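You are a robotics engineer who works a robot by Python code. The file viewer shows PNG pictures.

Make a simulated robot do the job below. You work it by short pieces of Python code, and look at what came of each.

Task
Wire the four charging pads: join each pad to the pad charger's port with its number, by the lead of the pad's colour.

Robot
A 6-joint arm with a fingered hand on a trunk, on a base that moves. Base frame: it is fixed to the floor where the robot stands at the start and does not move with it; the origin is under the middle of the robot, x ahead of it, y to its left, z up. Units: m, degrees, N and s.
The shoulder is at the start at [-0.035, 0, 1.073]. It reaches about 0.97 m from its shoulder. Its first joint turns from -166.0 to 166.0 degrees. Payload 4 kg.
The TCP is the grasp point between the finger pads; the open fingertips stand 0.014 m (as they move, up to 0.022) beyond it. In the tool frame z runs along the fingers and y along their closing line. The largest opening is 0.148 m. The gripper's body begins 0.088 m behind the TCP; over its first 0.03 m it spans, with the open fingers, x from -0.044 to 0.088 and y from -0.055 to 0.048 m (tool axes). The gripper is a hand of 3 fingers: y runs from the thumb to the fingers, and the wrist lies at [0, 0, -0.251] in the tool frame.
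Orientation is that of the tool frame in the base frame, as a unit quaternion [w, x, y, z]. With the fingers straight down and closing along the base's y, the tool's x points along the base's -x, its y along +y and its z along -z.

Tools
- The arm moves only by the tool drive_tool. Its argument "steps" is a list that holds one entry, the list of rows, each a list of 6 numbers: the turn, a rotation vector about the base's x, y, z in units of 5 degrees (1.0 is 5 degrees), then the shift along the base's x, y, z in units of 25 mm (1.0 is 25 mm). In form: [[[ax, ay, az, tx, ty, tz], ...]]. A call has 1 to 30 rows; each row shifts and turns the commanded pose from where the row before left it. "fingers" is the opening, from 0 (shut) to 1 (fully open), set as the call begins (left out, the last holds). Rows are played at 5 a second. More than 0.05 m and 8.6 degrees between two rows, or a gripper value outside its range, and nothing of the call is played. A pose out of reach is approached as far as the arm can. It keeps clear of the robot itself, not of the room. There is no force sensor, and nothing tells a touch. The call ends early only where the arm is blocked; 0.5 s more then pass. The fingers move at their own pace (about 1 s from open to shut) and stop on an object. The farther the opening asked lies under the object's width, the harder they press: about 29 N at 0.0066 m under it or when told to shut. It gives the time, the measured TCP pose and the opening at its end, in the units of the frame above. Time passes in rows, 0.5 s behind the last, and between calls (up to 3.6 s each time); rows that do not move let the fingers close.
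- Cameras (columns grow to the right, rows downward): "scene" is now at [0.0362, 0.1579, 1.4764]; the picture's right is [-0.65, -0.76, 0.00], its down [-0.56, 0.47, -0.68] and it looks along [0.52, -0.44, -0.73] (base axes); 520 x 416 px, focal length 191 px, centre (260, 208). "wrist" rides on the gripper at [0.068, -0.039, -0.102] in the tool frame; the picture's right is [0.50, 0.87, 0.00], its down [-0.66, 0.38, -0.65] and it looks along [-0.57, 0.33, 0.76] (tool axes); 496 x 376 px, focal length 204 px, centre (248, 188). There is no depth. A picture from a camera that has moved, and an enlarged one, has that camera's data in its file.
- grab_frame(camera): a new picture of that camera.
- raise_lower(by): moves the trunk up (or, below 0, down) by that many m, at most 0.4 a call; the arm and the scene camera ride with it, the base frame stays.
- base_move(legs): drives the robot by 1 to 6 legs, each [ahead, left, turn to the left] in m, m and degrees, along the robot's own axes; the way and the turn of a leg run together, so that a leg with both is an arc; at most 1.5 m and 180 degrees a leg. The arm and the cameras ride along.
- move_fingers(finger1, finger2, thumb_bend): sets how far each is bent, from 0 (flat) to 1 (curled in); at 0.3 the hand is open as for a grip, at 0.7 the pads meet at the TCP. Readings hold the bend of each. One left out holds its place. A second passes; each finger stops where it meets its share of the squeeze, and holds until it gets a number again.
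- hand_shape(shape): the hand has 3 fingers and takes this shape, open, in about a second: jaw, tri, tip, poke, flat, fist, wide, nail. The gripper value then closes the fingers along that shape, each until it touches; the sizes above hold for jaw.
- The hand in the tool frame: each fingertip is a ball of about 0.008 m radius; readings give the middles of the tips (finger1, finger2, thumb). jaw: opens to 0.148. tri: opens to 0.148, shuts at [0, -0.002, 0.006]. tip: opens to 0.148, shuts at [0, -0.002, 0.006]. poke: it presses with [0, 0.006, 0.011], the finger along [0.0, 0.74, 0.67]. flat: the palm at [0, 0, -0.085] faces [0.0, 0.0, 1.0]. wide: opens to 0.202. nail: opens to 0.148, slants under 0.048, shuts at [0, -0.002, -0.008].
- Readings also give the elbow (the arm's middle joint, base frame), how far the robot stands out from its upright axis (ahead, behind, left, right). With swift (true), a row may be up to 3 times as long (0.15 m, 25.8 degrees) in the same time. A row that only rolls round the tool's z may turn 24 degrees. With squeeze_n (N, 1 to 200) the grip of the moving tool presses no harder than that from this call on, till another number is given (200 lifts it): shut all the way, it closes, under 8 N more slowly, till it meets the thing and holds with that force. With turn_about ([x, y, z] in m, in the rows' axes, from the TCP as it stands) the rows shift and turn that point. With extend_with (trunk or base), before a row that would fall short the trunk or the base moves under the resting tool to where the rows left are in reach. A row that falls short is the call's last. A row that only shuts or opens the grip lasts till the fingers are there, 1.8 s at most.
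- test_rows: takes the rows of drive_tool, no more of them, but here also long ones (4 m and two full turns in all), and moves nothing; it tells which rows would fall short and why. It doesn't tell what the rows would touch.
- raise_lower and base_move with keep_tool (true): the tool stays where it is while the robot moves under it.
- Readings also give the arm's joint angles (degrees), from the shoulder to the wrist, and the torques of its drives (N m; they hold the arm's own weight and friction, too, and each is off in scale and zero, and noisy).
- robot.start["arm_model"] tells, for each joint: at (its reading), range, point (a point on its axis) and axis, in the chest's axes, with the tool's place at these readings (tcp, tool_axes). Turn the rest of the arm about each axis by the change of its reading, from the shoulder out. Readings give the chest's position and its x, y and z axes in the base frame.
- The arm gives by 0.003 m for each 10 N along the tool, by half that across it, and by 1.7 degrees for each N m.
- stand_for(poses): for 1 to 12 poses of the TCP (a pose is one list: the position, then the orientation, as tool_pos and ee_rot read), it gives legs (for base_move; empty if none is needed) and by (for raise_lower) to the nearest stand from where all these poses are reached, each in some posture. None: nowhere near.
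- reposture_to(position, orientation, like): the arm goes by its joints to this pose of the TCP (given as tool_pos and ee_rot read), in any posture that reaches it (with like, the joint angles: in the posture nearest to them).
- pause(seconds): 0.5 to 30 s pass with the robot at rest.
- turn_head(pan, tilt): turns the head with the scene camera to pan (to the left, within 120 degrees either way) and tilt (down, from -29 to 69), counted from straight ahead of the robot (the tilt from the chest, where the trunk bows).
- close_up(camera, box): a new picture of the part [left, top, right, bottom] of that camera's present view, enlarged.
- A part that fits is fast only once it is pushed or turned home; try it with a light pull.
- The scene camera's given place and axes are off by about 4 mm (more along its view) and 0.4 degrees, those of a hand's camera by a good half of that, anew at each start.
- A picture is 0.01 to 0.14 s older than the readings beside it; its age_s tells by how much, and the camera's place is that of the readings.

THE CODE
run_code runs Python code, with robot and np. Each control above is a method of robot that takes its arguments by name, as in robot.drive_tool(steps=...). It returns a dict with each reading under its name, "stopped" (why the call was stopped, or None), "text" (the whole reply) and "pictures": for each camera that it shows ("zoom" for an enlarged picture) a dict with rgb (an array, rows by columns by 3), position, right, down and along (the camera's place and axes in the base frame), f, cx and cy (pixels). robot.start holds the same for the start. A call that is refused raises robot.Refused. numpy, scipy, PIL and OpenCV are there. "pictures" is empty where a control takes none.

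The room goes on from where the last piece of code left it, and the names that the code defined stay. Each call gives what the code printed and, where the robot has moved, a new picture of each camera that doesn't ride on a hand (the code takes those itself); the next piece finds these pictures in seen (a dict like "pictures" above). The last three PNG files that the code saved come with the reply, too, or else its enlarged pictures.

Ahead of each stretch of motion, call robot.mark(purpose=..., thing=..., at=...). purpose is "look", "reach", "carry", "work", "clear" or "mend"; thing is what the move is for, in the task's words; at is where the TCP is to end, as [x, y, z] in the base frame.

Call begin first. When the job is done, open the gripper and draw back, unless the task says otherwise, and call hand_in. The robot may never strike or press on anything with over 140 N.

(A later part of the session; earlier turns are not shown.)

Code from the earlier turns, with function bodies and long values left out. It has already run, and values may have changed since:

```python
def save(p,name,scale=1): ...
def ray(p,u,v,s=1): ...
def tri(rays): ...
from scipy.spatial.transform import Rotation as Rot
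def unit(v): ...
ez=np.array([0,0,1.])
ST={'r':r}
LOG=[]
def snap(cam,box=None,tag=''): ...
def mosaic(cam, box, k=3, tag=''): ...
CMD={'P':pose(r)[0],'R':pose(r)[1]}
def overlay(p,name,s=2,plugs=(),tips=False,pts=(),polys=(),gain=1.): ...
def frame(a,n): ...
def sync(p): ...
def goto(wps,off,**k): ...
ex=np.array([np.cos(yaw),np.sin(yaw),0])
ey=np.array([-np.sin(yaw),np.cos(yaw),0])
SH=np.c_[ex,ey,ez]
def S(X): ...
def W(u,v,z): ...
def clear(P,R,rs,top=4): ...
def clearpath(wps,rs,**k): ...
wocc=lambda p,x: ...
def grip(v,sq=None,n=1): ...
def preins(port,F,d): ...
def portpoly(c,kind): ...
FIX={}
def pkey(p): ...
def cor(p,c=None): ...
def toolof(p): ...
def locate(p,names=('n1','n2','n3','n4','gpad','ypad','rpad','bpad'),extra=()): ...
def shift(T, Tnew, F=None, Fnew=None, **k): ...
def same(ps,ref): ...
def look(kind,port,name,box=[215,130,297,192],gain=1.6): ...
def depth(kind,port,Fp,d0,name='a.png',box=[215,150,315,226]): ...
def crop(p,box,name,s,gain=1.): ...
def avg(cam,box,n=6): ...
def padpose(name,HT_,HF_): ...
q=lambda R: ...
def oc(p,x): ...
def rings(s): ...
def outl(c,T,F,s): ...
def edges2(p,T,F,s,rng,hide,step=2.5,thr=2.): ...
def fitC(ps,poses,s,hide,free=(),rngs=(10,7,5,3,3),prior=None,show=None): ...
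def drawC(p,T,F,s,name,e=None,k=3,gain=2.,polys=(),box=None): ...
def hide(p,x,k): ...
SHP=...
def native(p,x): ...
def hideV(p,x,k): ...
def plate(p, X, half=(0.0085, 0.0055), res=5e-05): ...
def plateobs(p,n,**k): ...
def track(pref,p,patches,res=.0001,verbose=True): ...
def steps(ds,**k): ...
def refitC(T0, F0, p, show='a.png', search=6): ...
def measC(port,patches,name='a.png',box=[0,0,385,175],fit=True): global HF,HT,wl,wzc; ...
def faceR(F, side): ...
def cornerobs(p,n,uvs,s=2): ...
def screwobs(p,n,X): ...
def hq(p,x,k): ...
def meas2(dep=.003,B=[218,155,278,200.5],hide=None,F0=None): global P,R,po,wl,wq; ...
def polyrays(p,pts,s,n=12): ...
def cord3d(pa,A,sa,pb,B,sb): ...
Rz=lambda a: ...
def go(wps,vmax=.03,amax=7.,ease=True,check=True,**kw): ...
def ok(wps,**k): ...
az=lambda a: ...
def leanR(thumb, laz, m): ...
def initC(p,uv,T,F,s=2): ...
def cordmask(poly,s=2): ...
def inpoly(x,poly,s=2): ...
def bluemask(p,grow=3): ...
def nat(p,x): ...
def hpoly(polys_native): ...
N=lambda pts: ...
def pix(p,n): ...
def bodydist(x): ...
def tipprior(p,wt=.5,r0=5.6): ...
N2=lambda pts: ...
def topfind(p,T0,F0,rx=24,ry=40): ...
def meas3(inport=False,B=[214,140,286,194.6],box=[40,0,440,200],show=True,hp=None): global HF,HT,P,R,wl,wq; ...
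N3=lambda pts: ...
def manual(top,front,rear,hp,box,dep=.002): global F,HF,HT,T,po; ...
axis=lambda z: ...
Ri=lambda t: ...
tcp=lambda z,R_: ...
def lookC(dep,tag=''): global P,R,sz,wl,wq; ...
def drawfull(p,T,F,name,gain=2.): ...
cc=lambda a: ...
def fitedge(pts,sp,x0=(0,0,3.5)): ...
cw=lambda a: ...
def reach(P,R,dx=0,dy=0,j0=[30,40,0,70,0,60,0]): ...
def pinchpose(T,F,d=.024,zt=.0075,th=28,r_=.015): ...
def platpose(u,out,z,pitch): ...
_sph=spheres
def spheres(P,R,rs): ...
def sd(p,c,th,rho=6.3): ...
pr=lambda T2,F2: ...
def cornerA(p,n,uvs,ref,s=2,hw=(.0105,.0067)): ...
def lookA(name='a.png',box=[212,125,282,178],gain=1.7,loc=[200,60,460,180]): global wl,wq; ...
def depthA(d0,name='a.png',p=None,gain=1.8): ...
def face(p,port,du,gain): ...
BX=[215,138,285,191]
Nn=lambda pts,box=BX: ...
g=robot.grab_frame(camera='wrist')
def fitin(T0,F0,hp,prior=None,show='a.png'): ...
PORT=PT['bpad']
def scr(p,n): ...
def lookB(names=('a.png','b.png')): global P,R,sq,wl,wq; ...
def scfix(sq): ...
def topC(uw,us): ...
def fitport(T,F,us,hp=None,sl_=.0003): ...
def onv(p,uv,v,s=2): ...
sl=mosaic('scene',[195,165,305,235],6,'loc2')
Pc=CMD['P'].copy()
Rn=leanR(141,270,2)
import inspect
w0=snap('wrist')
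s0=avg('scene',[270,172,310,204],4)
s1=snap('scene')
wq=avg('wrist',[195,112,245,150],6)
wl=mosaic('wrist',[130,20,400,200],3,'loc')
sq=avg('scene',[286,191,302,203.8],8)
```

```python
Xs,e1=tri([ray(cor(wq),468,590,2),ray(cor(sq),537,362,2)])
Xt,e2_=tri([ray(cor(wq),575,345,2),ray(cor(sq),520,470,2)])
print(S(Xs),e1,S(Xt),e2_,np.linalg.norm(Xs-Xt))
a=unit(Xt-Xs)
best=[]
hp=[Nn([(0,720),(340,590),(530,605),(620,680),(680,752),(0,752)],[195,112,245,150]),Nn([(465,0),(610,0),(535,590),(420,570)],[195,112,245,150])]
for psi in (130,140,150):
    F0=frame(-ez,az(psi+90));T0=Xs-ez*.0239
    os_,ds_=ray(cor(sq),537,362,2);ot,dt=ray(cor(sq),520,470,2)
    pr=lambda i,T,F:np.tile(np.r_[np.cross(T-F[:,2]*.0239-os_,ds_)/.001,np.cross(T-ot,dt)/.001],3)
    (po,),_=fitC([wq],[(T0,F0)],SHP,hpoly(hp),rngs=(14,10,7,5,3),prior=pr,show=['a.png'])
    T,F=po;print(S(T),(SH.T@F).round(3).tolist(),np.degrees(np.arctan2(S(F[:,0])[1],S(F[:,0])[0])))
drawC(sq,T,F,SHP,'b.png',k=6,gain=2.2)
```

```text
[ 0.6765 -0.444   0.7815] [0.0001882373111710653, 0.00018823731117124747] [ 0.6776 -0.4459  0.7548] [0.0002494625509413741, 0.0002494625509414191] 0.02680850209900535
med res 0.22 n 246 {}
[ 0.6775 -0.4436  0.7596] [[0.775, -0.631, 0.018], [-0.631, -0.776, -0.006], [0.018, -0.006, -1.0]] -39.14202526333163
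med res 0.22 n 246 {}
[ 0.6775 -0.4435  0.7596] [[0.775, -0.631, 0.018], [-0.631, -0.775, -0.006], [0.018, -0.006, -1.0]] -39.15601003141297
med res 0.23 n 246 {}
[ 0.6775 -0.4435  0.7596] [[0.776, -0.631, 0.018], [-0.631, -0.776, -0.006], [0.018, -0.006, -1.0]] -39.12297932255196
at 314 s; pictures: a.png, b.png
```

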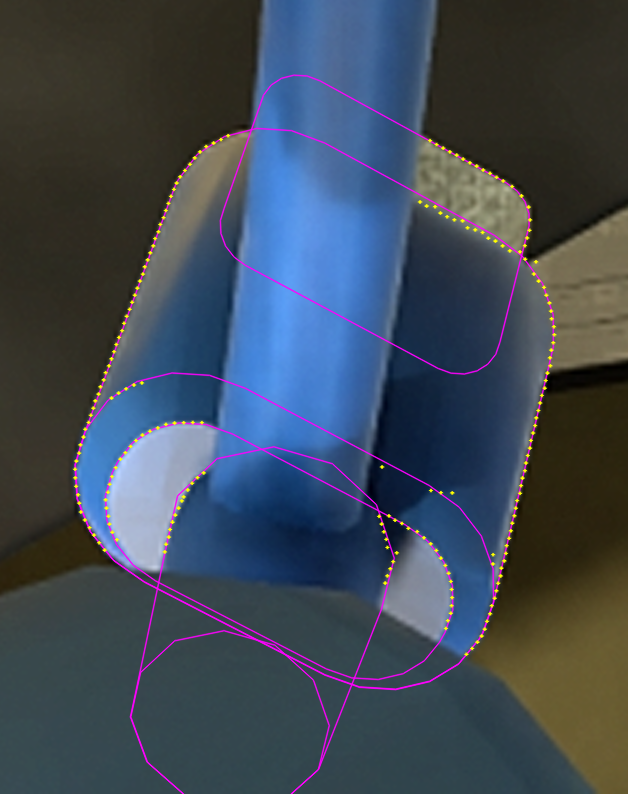

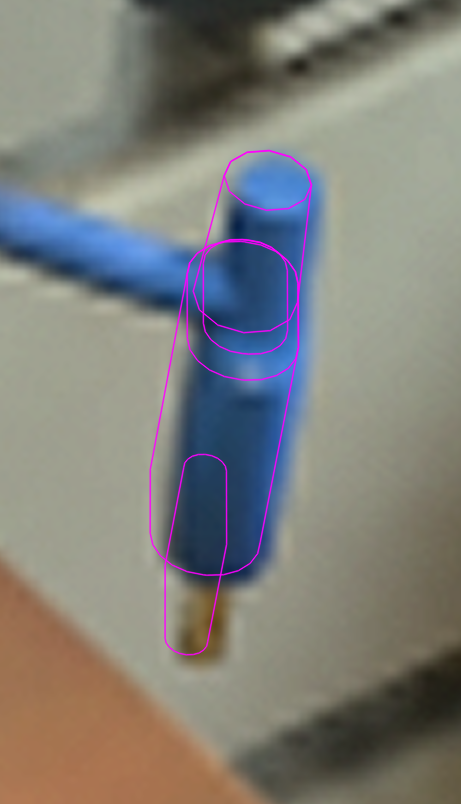

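```python
TC,FC=T.copy(),F.copy()
off=sync(wl);print(off[0]*1000)
Rg=leanR(21,270,0)
Pg=TC+ez*(.0165+.006)
rs=ST['r']
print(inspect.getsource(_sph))
wps=[(Pg+ez*.040,leanR(60,270,0)),(Pg+ez*.028,Rg)]
print(clear(Pg,Rg,rs),ok([(P_+off[0],off[1]@R_) for P_,R_ in wps]),clearpath(wps,rs))
robot.mark(purpose='mend',thing='blue lead, small plug',at=[float(x) for x in Pg])
goto(wps,off,amax=8)
for i in range(3): snap('wrist');LOG.pop()
wq=avg('wrist',BX,5);wl=mosaic('wrist',[130,20,400,200],3,'loc');same([wq],wl)
sq=avg('scene',[286,191,302,203.8],8);same([sq],sl)
g=rings(SHP);pol=[TC+g['b0']@FC.T,TC+g['b1']@FC.T]
overlay(wq,'a.png',2,gain=2.5,polys=pol);overlay(sq,'b.png',2,gain=2.2,polys=pol);w0=snap('wrist');save(w0,'c.png',2)
```

```text
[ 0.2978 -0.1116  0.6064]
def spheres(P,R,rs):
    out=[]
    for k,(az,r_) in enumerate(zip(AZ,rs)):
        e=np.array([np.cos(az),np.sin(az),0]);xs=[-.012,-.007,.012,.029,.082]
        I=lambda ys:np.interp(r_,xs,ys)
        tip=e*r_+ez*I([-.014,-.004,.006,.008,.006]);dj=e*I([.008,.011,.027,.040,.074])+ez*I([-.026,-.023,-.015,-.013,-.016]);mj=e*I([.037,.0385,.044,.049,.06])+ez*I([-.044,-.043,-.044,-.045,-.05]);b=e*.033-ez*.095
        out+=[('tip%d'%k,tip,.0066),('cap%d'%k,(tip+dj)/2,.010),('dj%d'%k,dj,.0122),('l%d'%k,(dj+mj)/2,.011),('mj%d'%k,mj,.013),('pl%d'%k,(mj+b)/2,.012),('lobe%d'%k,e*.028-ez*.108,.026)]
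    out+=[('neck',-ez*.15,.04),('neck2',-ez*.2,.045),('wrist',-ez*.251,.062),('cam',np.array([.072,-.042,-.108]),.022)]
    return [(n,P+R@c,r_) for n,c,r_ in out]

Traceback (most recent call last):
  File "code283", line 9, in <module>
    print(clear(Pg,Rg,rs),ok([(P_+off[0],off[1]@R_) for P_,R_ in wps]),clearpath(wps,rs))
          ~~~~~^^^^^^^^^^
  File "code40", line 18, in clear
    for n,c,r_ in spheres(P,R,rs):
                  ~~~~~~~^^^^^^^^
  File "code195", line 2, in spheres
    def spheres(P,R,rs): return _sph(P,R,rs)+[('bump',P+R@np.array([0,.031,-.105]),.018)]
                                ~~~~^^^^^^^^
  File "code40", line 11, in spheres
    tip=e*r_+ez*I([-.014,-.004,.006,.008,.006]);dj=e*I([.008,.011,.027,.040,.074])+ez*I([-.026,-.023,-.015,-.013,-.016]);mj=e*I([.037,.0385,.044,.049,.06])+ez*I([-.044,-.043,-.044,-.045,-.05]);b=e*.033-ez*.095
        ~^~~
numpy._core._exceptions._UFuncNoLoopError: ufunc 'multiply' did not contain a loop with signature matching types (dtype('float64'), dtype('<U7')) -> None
at 314 s; pictures: none, as the robot has not moved
```

```python
rs=[.018]*3
print(clear(Pg,Rg,rs),ok([(P_+off[0],off[1]@R_) for P_,R_ in wps]),clearpath(wps,rs))
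robot.mark(purpose='mend',thing='blue lead, small plug',at=[float(x) for x in Pg])
goto(wps,off,amax=8)
for i in range(3): snap('wrist');LOG.pop()
wq=avg('wrist',BX,5);wl=mosaic('wrist',[130,20,400,200],3,'loc');same([wq],wl)
sq=avg('scene',[286,191,302,203.8],8);same([sq],sl)
g=rings(SHP);pol=[TC+g['b0']@FC.T,TC+g['b1']@FC.T]
overlay(wq,'a.png',2,gain=2.5,polys=pol);overlay(sq,'b.png',2,gain=2.2,polys=pol);w0=snap('wrist');save(w0,'c.png',2)
```

```text
[(np.float64(6.1), 'l1', 'shelf'), (np.float64(6.5), 'dj1', 'shelf'), (np.float64(12.9), 'cap1', 'shelf'), (np.float64(13.5), 'mj1', 'shelf')] every row is in reach [(np.float64(15.9), 'cap1', 'shelf', 18), (np.float64(17.4), 'cap1', 'shelf', 17), (np.float64(18.4), 'cap2', 'shelf', 9)]
rows 16 t 317.6 pos [ 0.6138 -0.5296  0.8098] err mm [ 1.2  0.4 -0.9] deg [-0.04  0.23  0.08] j [41.4, 60.3, 0.0, 48.4, 7.5, 64.3, 122.6] tq [4.1, -24.79, 0.22, -7.04, -0.04, -0.12, 0.04] bend [0.65, 0.65, 0.65] tips [[0.0147, 0.0092, 0.0055], [-0.0154, 0.0086, 0.0062], [0.0001, -0.0181, 0.0055]]
at 318 s; pictures: scene, a.png, b.png, c.png
```

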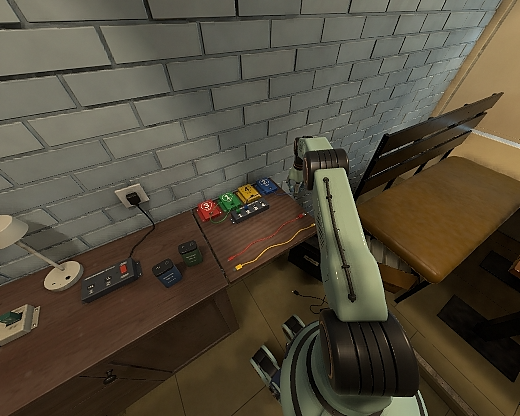

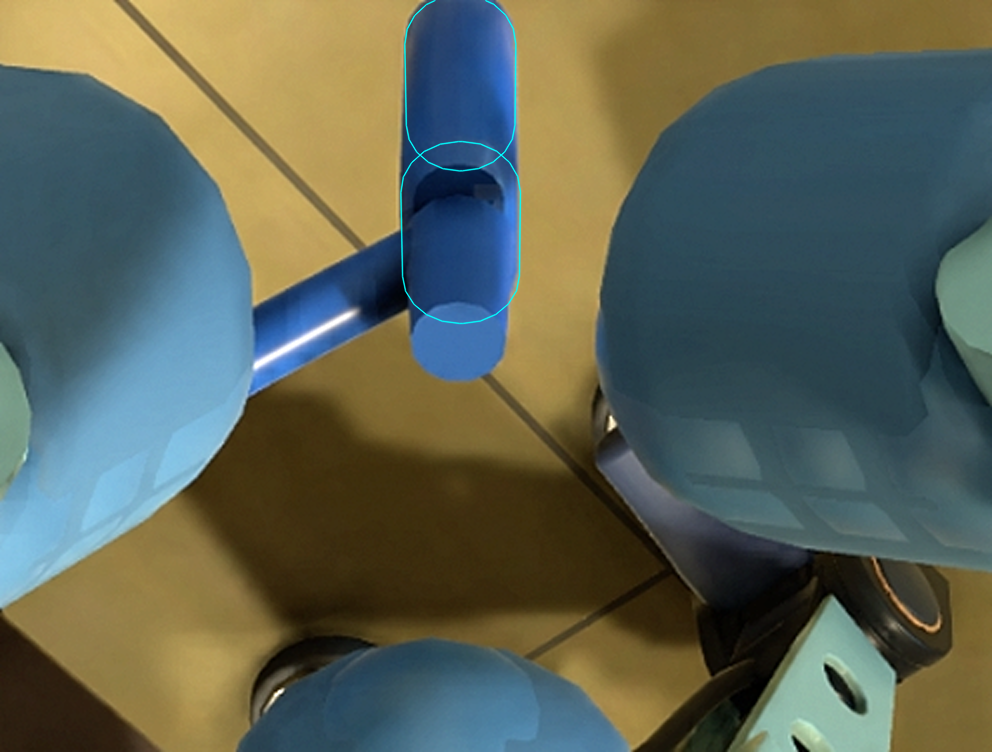

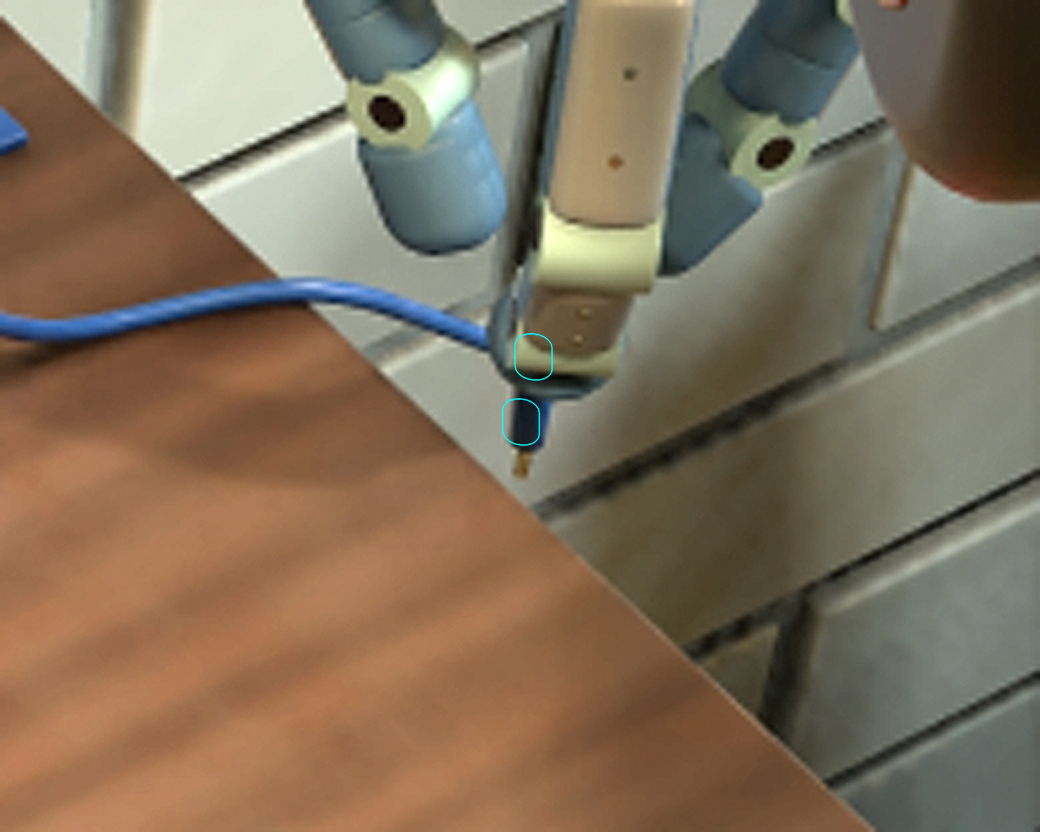

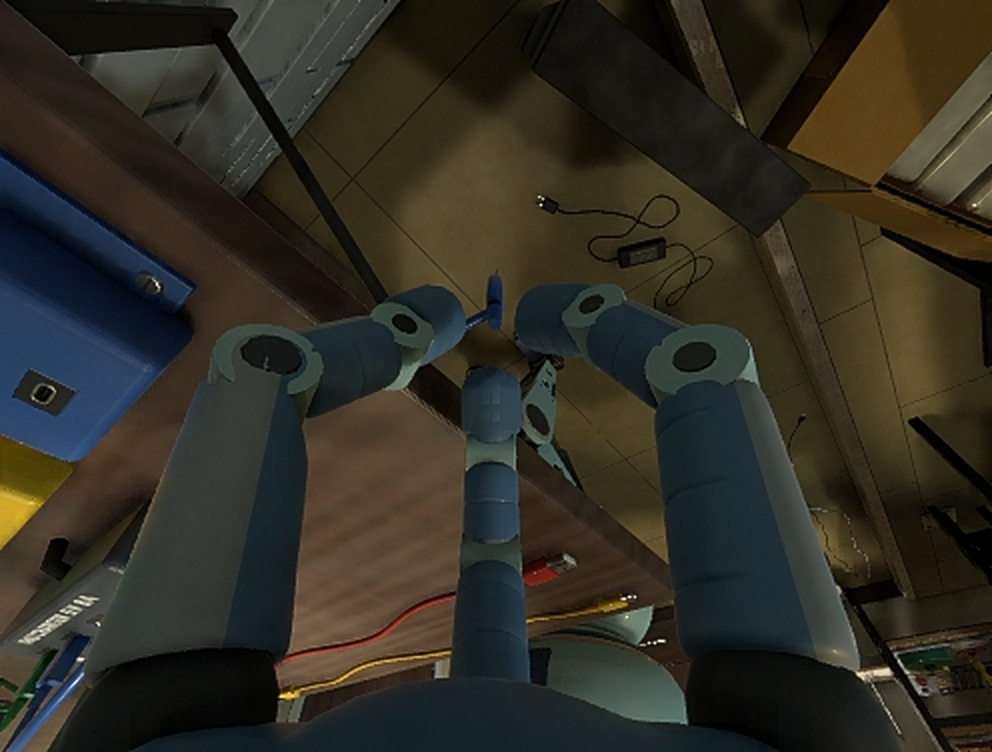

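```python
wprev=[p for p in LOG if p['cam']=='wrist' and p.get('tag')=='loc'][-2]
bx=[220,128,280,173.5]
wq=avg('wrist',bx,6);same([wq],wl)
o1=cor(wprev)['position'];d1=unit(TC-FC[:,2]*.016-o1)
pr=lambda i,T,F:np.tile(np.r_[np.cross(T-F[:,2]*.016-o1,d1)/.0005,(F[:,2]-FC[:,2])/.02],3)
hp=[[(215,150),(245,150),(245,162),(215,172)]]
(po,),_=fitC([wq],[(TC,FC)],SHP,hpoly(hp),rngs=(10,7,5,3),prior=pr,show=['a.png'])
T,F=po;print(S(T),(SH.T@F).round(3).tolist(),np.degrees(np.arctan2(S(F[:,0])[1],S(F[:,0])[0])))
P,R=toolof(wl);print('tool frame',R.T@(T-P)*1000, S(P))
```

```text
med res 0.31 n 290 {}
[ 0.6776 -0.4437  0.7593] [[0.776, -0.631, 0.019], [-0.631, -0.776, -0.013], [0.023, -0.001, -1.0]] -39.12840259502652
tool frame [ 0.0343  0.9752 52.1048] [ 0.6785 -0.4436  0.8114]
at 318 s; pictures: a.png
```

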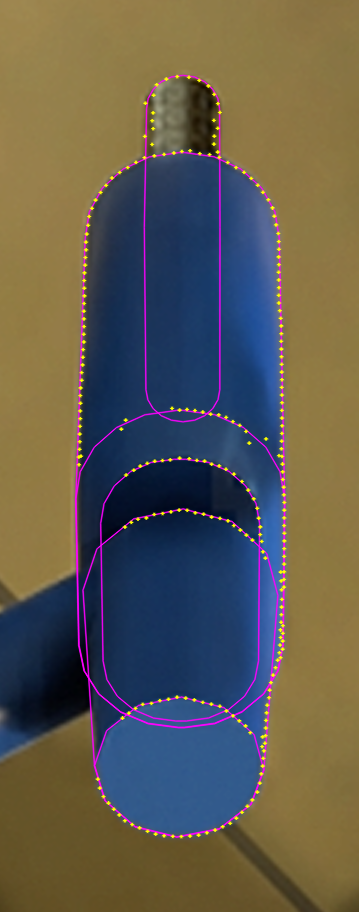

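```python
TC,FC=T.copy(),F.copy()
G=T-F[:,2]*.0165
d=G-(P+R@np.array([0,0,.0068]));print(S(d)*1000)
go([(CMD['P']+d,CMD['R'])],vmax=.008)
for i in range(3): snap('wrist');LOG.pop()
wq=avg('wrist',BX,5);wl=mosaic('wrist',[130,20,400,200],3,'loc');same([wq],wl)
P,R=toolof(wl);print('tool frame',R.T@(TC-P)*1000)
pol=[TC+g['b0']@FC.T,TC+g['b1']@FC.T]
overlay(wq,'a.png',2,gain=2.5,polys=pol)
sq=avg('scene',[286,191,302,203.8],8);same([sq],sl);overlay(sq,'b.png',2,gain=2.2,polys=pol)
```

```text
[ -1.1778   0.1161 -28.8111]
rows 4 t 318.9 pos [ 0.6117 -0.529   0.7813] err mm [ 0.2  0.7 -0.6] deg [0.05 0.15 0.17] j [41.1, 62.6, 0.0, 48.6, 7.6, 62.0, 122.4] tq [3.48, -25.48, 0.14, -7.06, 0.02, -0.24, 0.0] bend [0.65, 0.65, 0.65] tips [[0.0147, 0.0092, 0.0055], [-0.0154, 0.0086, 0.0062], [0.0001, -0.0181, 0.0055]]
tool frame [-0.1142 -0.8806 23.8124]
at 319 s; pictures: scene, a.png, b.png
```

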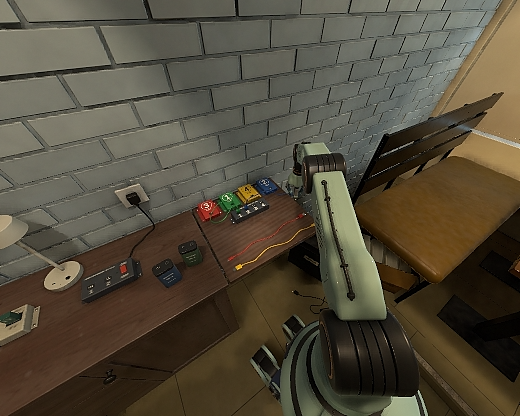

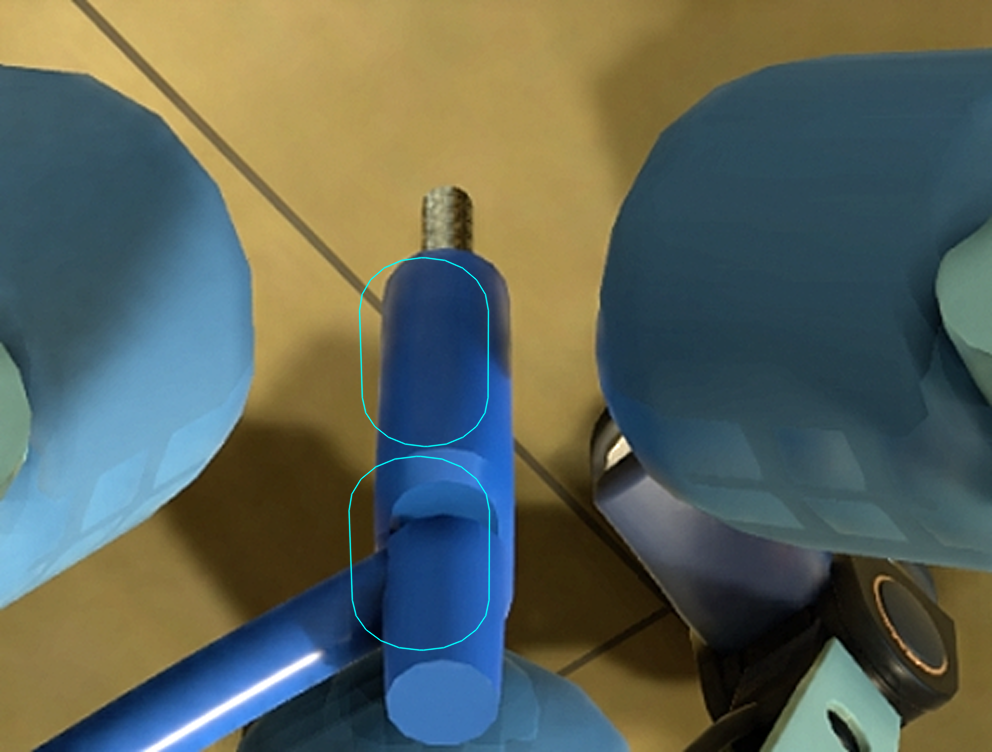

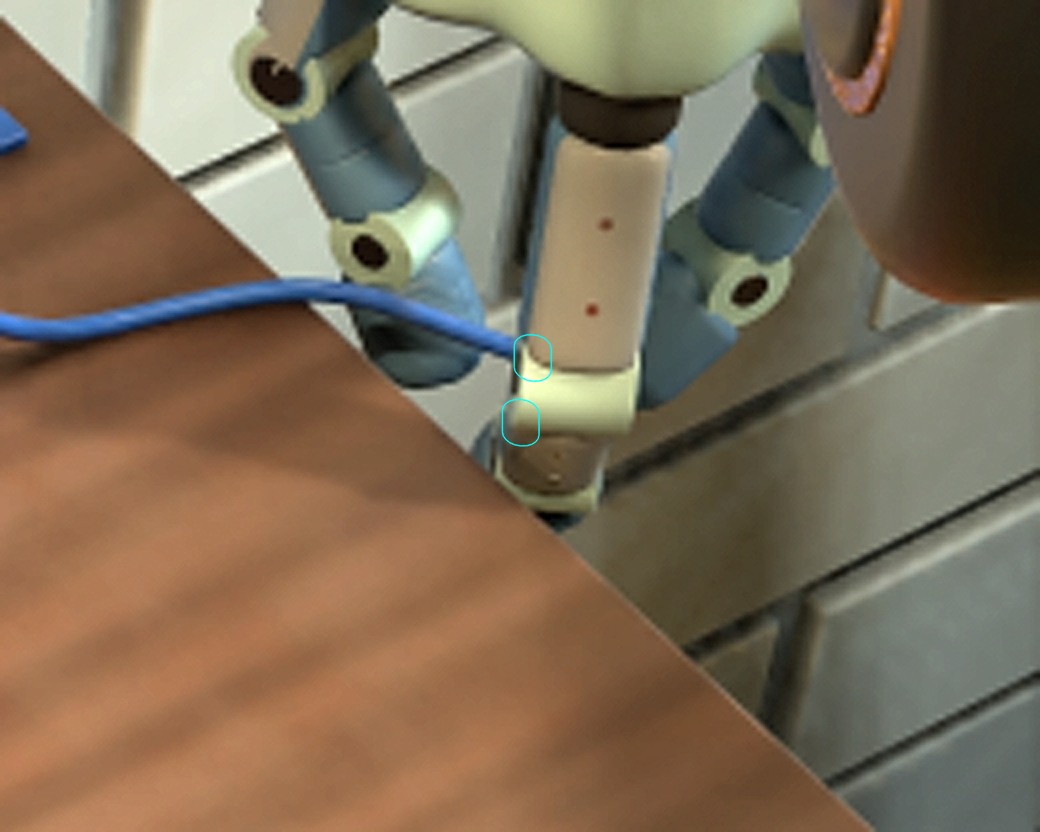

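```python
grip(0,6,1)
for i in range(3): snap('wrist');LOG.pop()
wq=avg('wrist',BX,5);wl=mosaic('wrist',[130,20,400,200],3,'loc');same([wq],wl)
P,R=toolof(wl)
overlay(wq,'a.png',2,gain=2.5,polys=pol)
```

```text
None t 319.9 pos [0.6117, -0.5292, 0.7814] width 0.0007 bend [0.69, 0.7, 0.7] tips [[0.0073, 0.0067, 0.0068], [-0.0059, 0.0049, 0.0056], [0.0009, -0.0065, 0.0061]] tq [3.52, -24.84, -0.03, -6.83, 0.01, -0.1, 0.02]
at 320 s; pictures: scene, a.png
```

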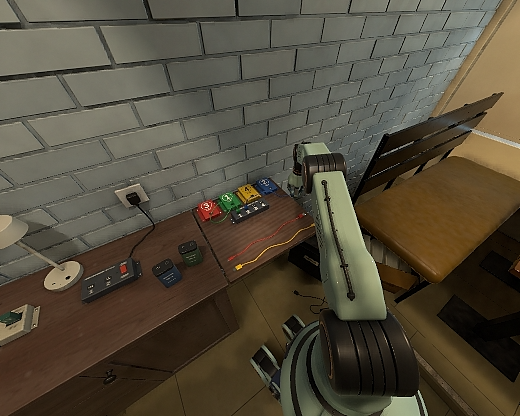

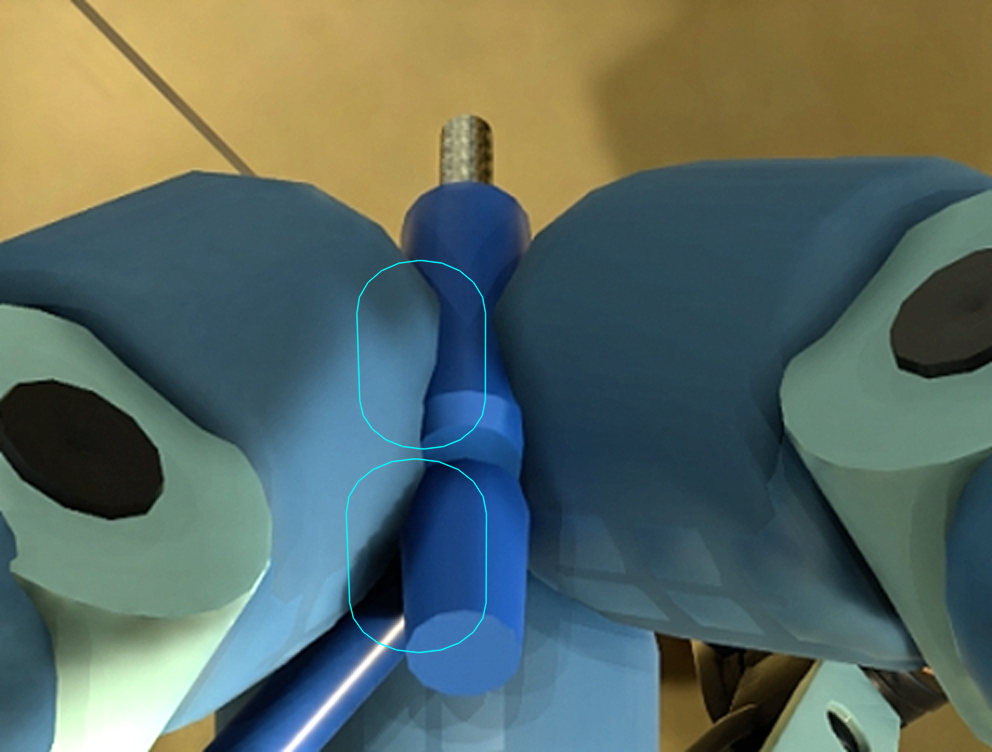

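```python
HPOLY=[Nn([(0,240),(200,165),(380,222),(445,300),(430,450),(405,560),(410,640),(300,752),(0,752)]),Nn([(992,150),(640,160),(530,232),(490,305),(518,420),(532,560),(540,600),(992,752)])]
T0=initC(wq,(466,652),TC,FC)
T,F=fitin(T0,FC,HPOLY)
HT,HF=R.T@(T-P),R.T@F
print(S(T),(SH.T@F).round(3).tolist())
```

```text
med res 0.21 n 203 {}
HT [ 5.43 -1.99 22.14] HF [[0.894, 0.446, 0.053], [-0.444, 0.895, -0.031], [-0.061, 0.004, 0.998]] tips [[-1.2, 8.6, -15.5], [-12.2, 1.1, -17.3], [-1.1, -6.1, -16.1]]
[ 0.6807 -0.4487  0.761 ] [[0.734, -0.677, 0.048], [-0.677, -0.736, -0.032], [0.057, -0.009, -0.998]]
at 320 s; pictures: a.png
```

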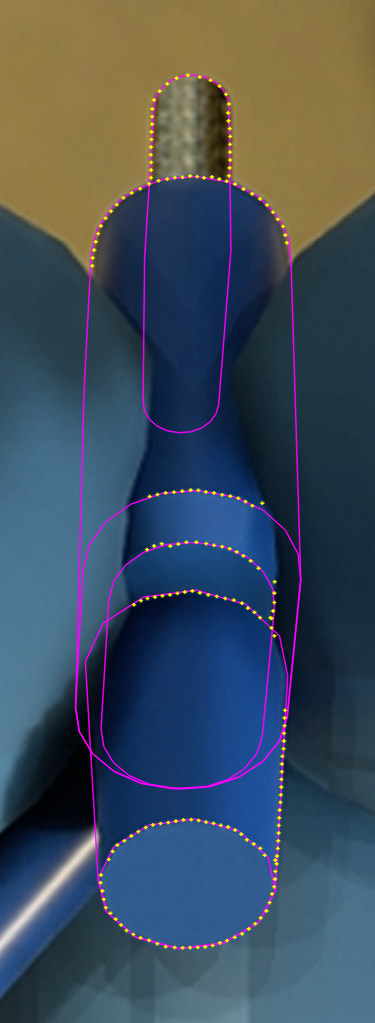

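```python
off=sync(wl);print(off[0]*1000)
FB=frame(-ez,ex)
def tf(T,F): 
    R=F@HF.T;return T-R@HT,R
Q=lambda a:Rot.from_rotvec(ez*np.radians(a)).as_matrix()
wps=[tf(W(.683,-.447,.80),Q(10)@F),tf(W(.700,-.435,.845),Q(50)@F),tf(W(.742,-.375,.860),Q(-25)@FB),tf(PORT+ez*.015,FB)]
print(ok([(P_+off[0],off[1]@R_) for P_,R_ in wps],vmax=.02),clearpath(wps,[.008]*3,vmax=.02))
print(reach(*wps[-1]))
```

```text
[-0.1514  1.0192 -1.2679]
every row is in reach [(np.float64(9.5), 'l1', 'shelf', 0), (np.float64(14.0), 'dj1', 'shelf', 1), (np.float64(25.9), 'tip0', 'bpad', 20)]
([30.0, 59.0, 0.0, 40.0, 2.0, 71.0, 4.0], np.float64(0.0))
at 320 s; pictures: scene
```

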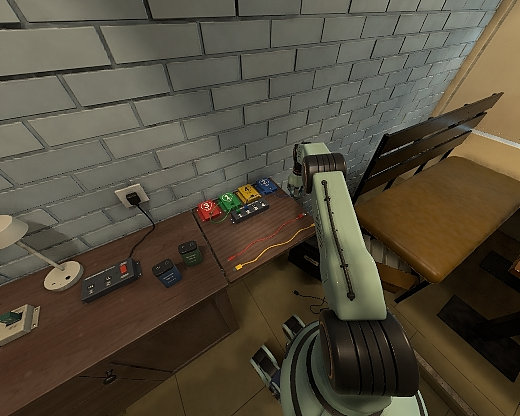

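```python
robot.mark(purpose='carry',thing='blue lead, small plug to the blue pad',at=[float(x) for x in tf(PORT-ez*.007,FB)[0]])
goto(wps,(off[0]*0,off[1]),vmax=.02)
T,F=lookB()
s0=avg('scene',[225,175,305,239],3);overlay(s0,'c.png',2,gain=1.6)
```

```text
rows 20 t 324.6 pos [ 0.7029 -0.443   0.8608] err mm [ 0.2 -0.1 -0.8] deg [ 0.16 -0.12 -0.2 ] j [30.3, 59.1, 0.0, 40.0, 2.1, 70.7, 3.8] tq [2.66, -25.58, 0.24, -7.52, 0.05, -0.21, 0.04] bend [0.69, 0.71, 0.7] tips [[0.0079, 0.0068, 0.0061], [-0.0058, 0.0032, 0.0049], [0.0009, -0.0065, 0.0061]]
located by ['bs1', 'bs2', 'port', 'two', 'ys2'] shift mm [-0.51  0.38  2.13] [-0.03  0.09  0.  ] res [ 0.   -0.14 -0.07 -0.08  0.15  0.14 -0.    0.1  -0.05  0.01]
located by ['bs1', 'bs2', 'port', 'two', 'ys2'] shift mm [-0.52  0.41  2.14] [-0.04  0.08 -0.01] res [-0.   -0.14 -0.07 -0.08  0.12  0.12  0.04  0.1  -0.06  0.03]
[('bs1', 0.96), ('bs2', 0.96), ('port', 0.98), ('two', 0.98), ('ys2', 0.94)]
tip-port if the grip is unchanged [ 0.3664  0.7744 14.6434] [[0.004, 1.0, 0.002], [1.0, -0.004, 0.002], [0.002, 0.002, -1.0]]
at 325 s; pictures: scene, a.png, b.png, c.png
```

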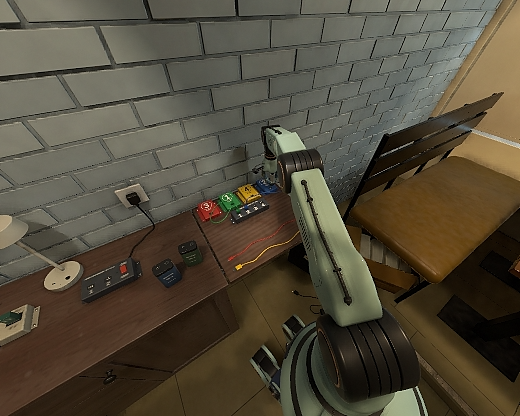

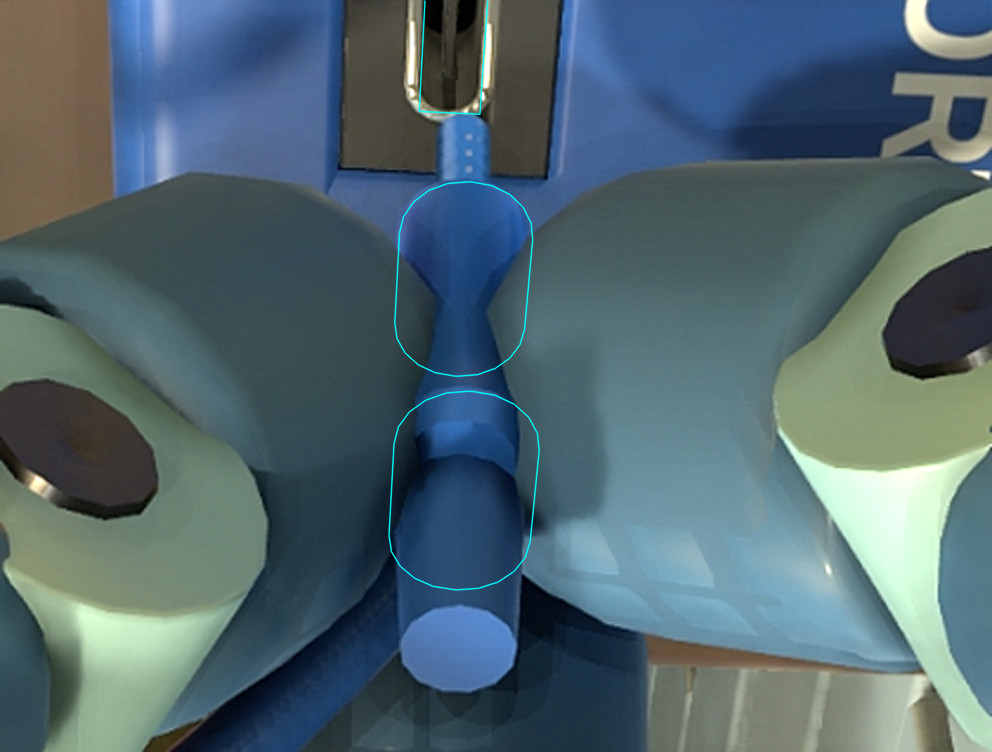

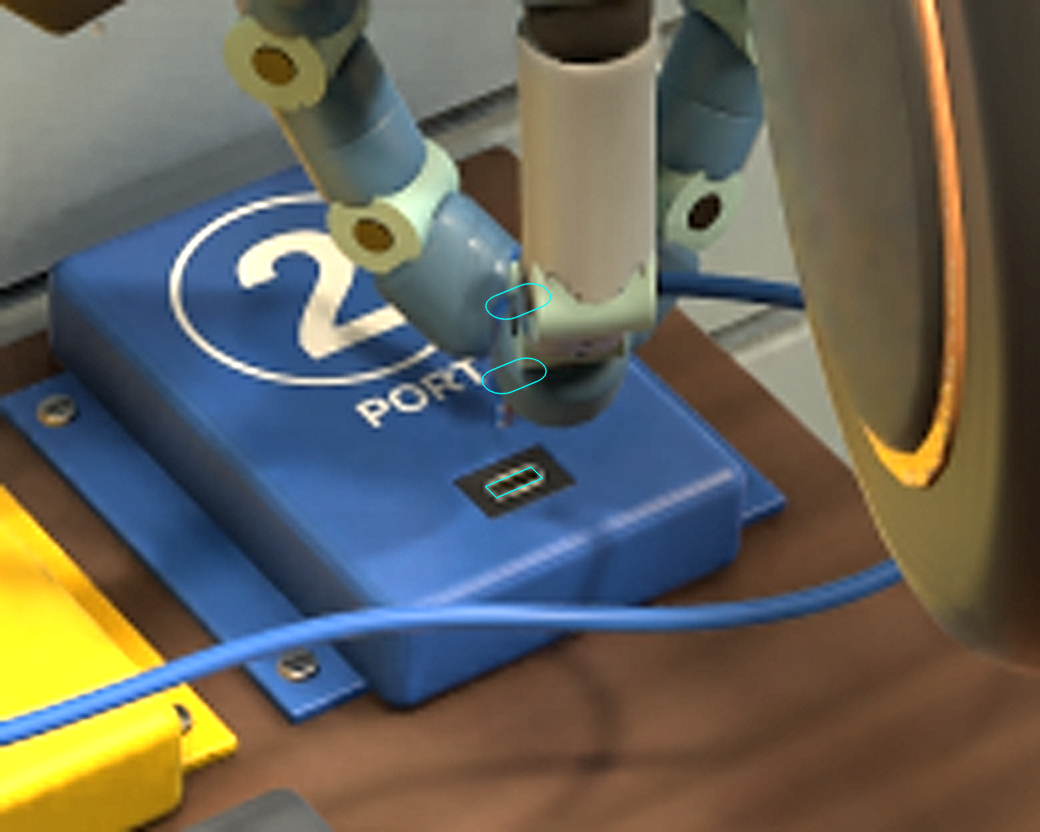

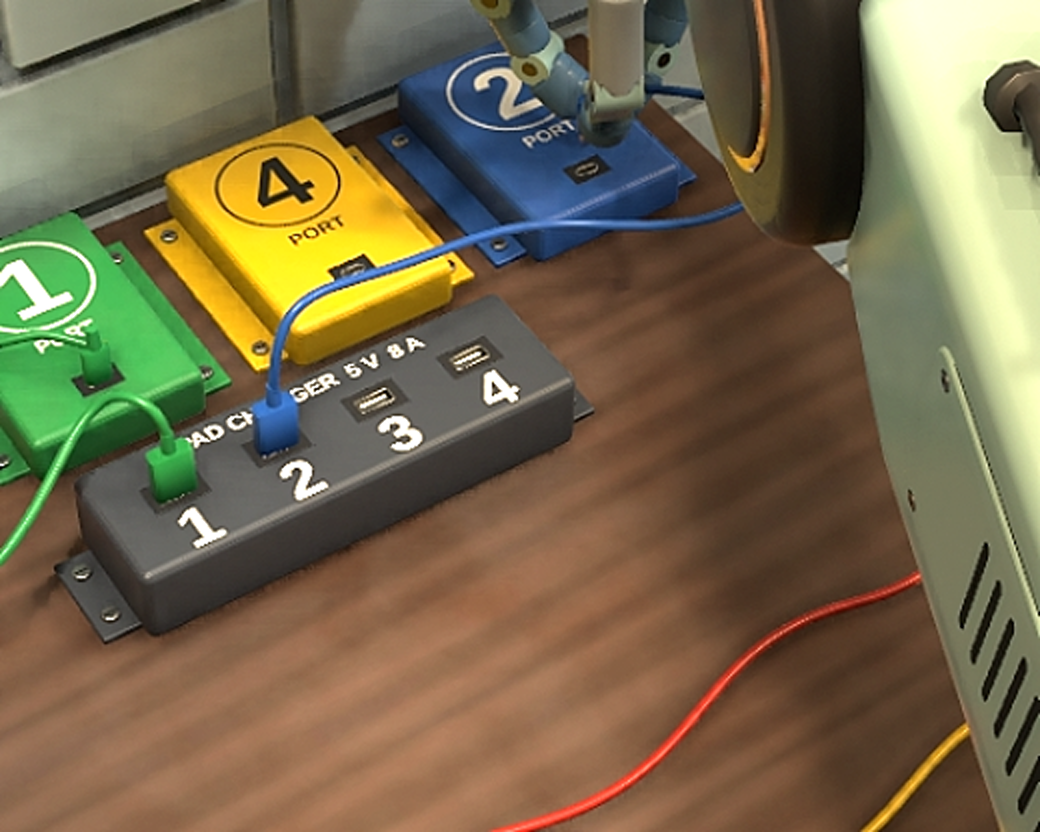

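```python
HPOLY=[Nn([(0,240),(195,165),(378,222),(442,300),(428,400),(400,520),(400,640),(300,752),(0,752)]),Nn([(992,150),(640,160),(525,232),(484,305),(512,400),(526,520),(535,600),(992,752)])]
scfix(sq)
T,F=fitin(T,F,HPOLY)
print(S(T-PORT)*1000,(SH.T@F).round(3).tolist())
drawC(sq,T,F,SHP,'b.png',k=8,gain=2.8)
crop(sq,[225,120,295,230],'c.png',8,2.8)
```

```text
located by ['s', 's'] shift mm [ 0.36 -0.26 -0.18] [0.   0.02 0.03] res [ 0.02 -0.03 -0.02  0.03]
med res 0.23 n 215 {}
HT [ 5.64 -2.23 21.73] HF [[0.894, 0.444, 0.048], [-0.444, 0.896, -0.023], [-0.053, -0.001, 0.999]] tips [[-1.2, 9.1, -15.7], [-11.7, -0.2, -17.5], [-1.5, -5.9, -15.7]]
[ 0.2498  1.0963 15.0321] [[0.005, 1.0, 0.007], [1.0, -0.005, -0.006], [-0.006, 0.007, -1.0]]
at 325 s; pictures: a.png, b.png, c.png
```

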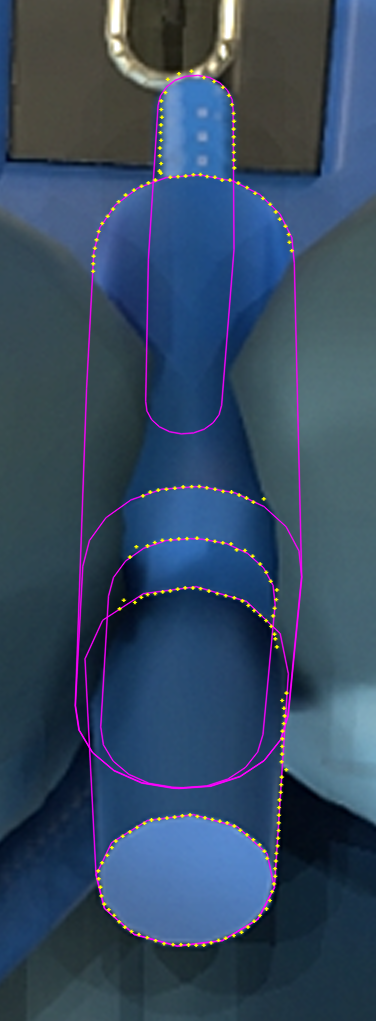

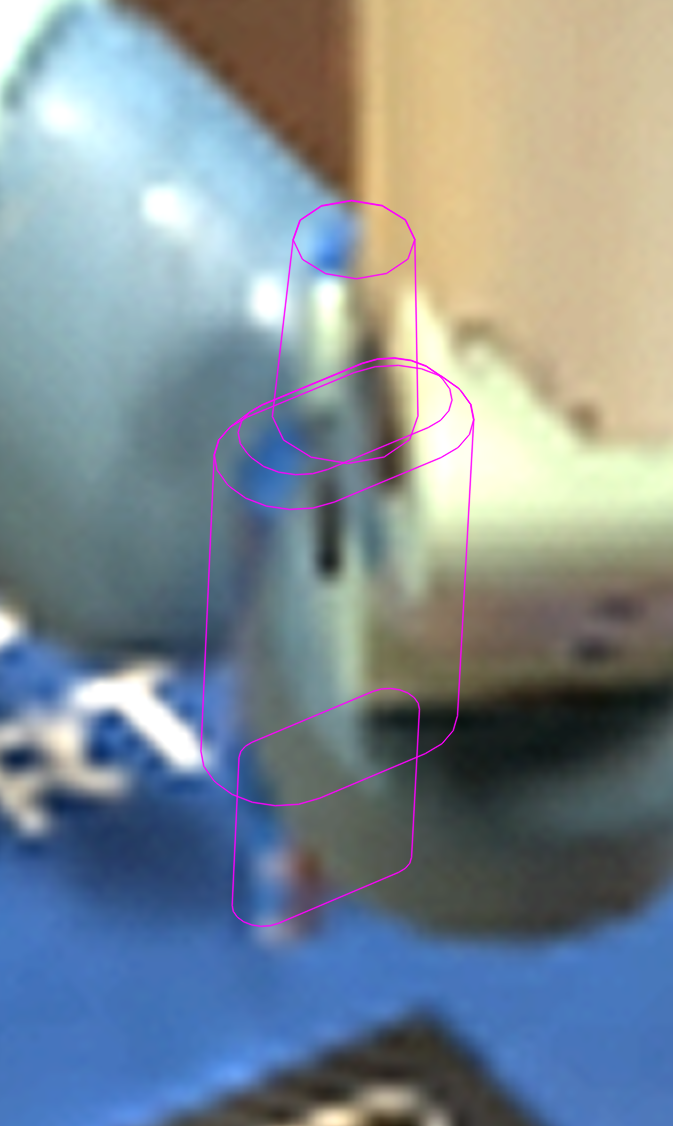

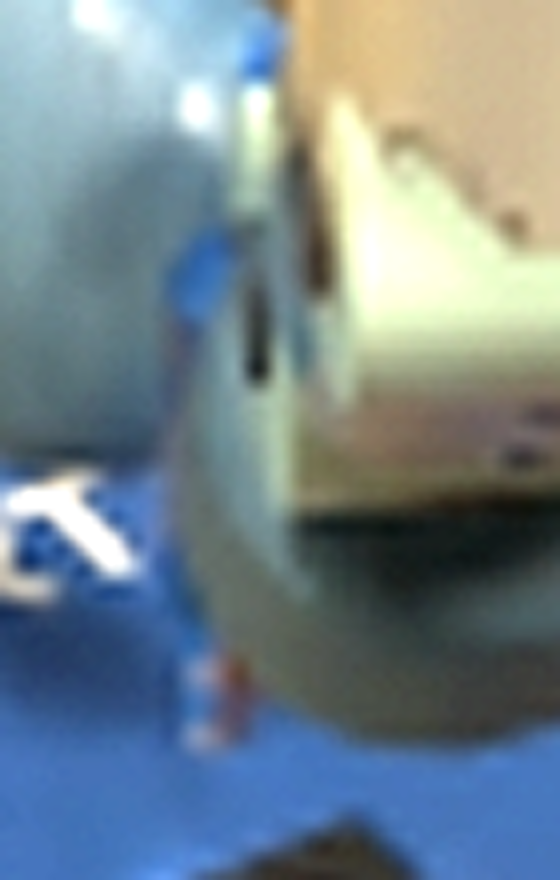

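```python
o=cor(wq)['position'];T=T+unit(T-o)*.0007;HT,HF=R.T@(T-P),R.T@F;print(S(T-PORT)*1000)
shift(T,PORT+ez*.002,vmax=.005)
T,F=lookB()
T,F=fitin(T,F,HPOLY,show='c.png');print(S(T-PORT)*1000,(SH.T@F).round(3).tolist())
```

```text
[ 0.2726  0.7074 14.4505]
rows 3 t 325.6 pos [ 0.7023 -0.4432  0.848 ] err mm [ 0.   0.4 -1.2] deg [ 0.16 -0.12 -0.25] j [30.3, 59.8, 0.0, 40.7, 2.1, 69.3, 3.9] tq [2.96, -25.3, 0.21, -7.04, -0.03, -0.16, -0.04] bend [0.69, 0.71, 0.7] tips [[0.0079, 0.0068, 0.0061], [-0.0058, 0.0032, 0.0049], [0.0009, -0.0065, 0.0061]]
located by ['bs1', 'bs2', 'port', 'two'] shift mm [-0.19  0.5   1.01] [-0.03  0.09 -0.  ] res [ 0.02 -0.11 -0.14 -0.07  0.14  0.1   0.02  0.11]
located by ['bs1', 'bs2', 'port', 'two', 'ys2'] shift mm [-0.18  0.51  0.89] [-0.05  0.09 -0.  ] res [ 0.   -0.15 -0.07 -0.1   0.12  0.12  0.05  0.12 -0.07  0.04]
[('bs1', 0.96), ('bs2', 0.96), ('port', 0.86), ('two', 0.98), ('ys2', 0.8)]
tip-port if the grip is unchanged [-0.5689  0.1335  2.1528] [[0.006, 1.0, 0.007], [1.0, -0.006, -0.005], [-0.005, 0.007, -1.0]]
med res 0.24 n 215 {}
HT [ 5.78 -2.   21.7 ] HF [[0.909, 0.412, 0.056], [-0.412, 0.911, -0.01], [-0.055, -0.014, 0.998]] tips [[-0.8, 9.1, -15.5], [-11.8, 0.2, -17.5], [-1.7, -5.9, -15.8]]
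[-0.3288  0.5462  2.7703] [[0.041, 0.999, 0.022], [0.999, -0.041, -0.004], [-0.003, 0.022, -1.0]]
at 326 s; pictures: scene, a.png, b.png, c.png
```

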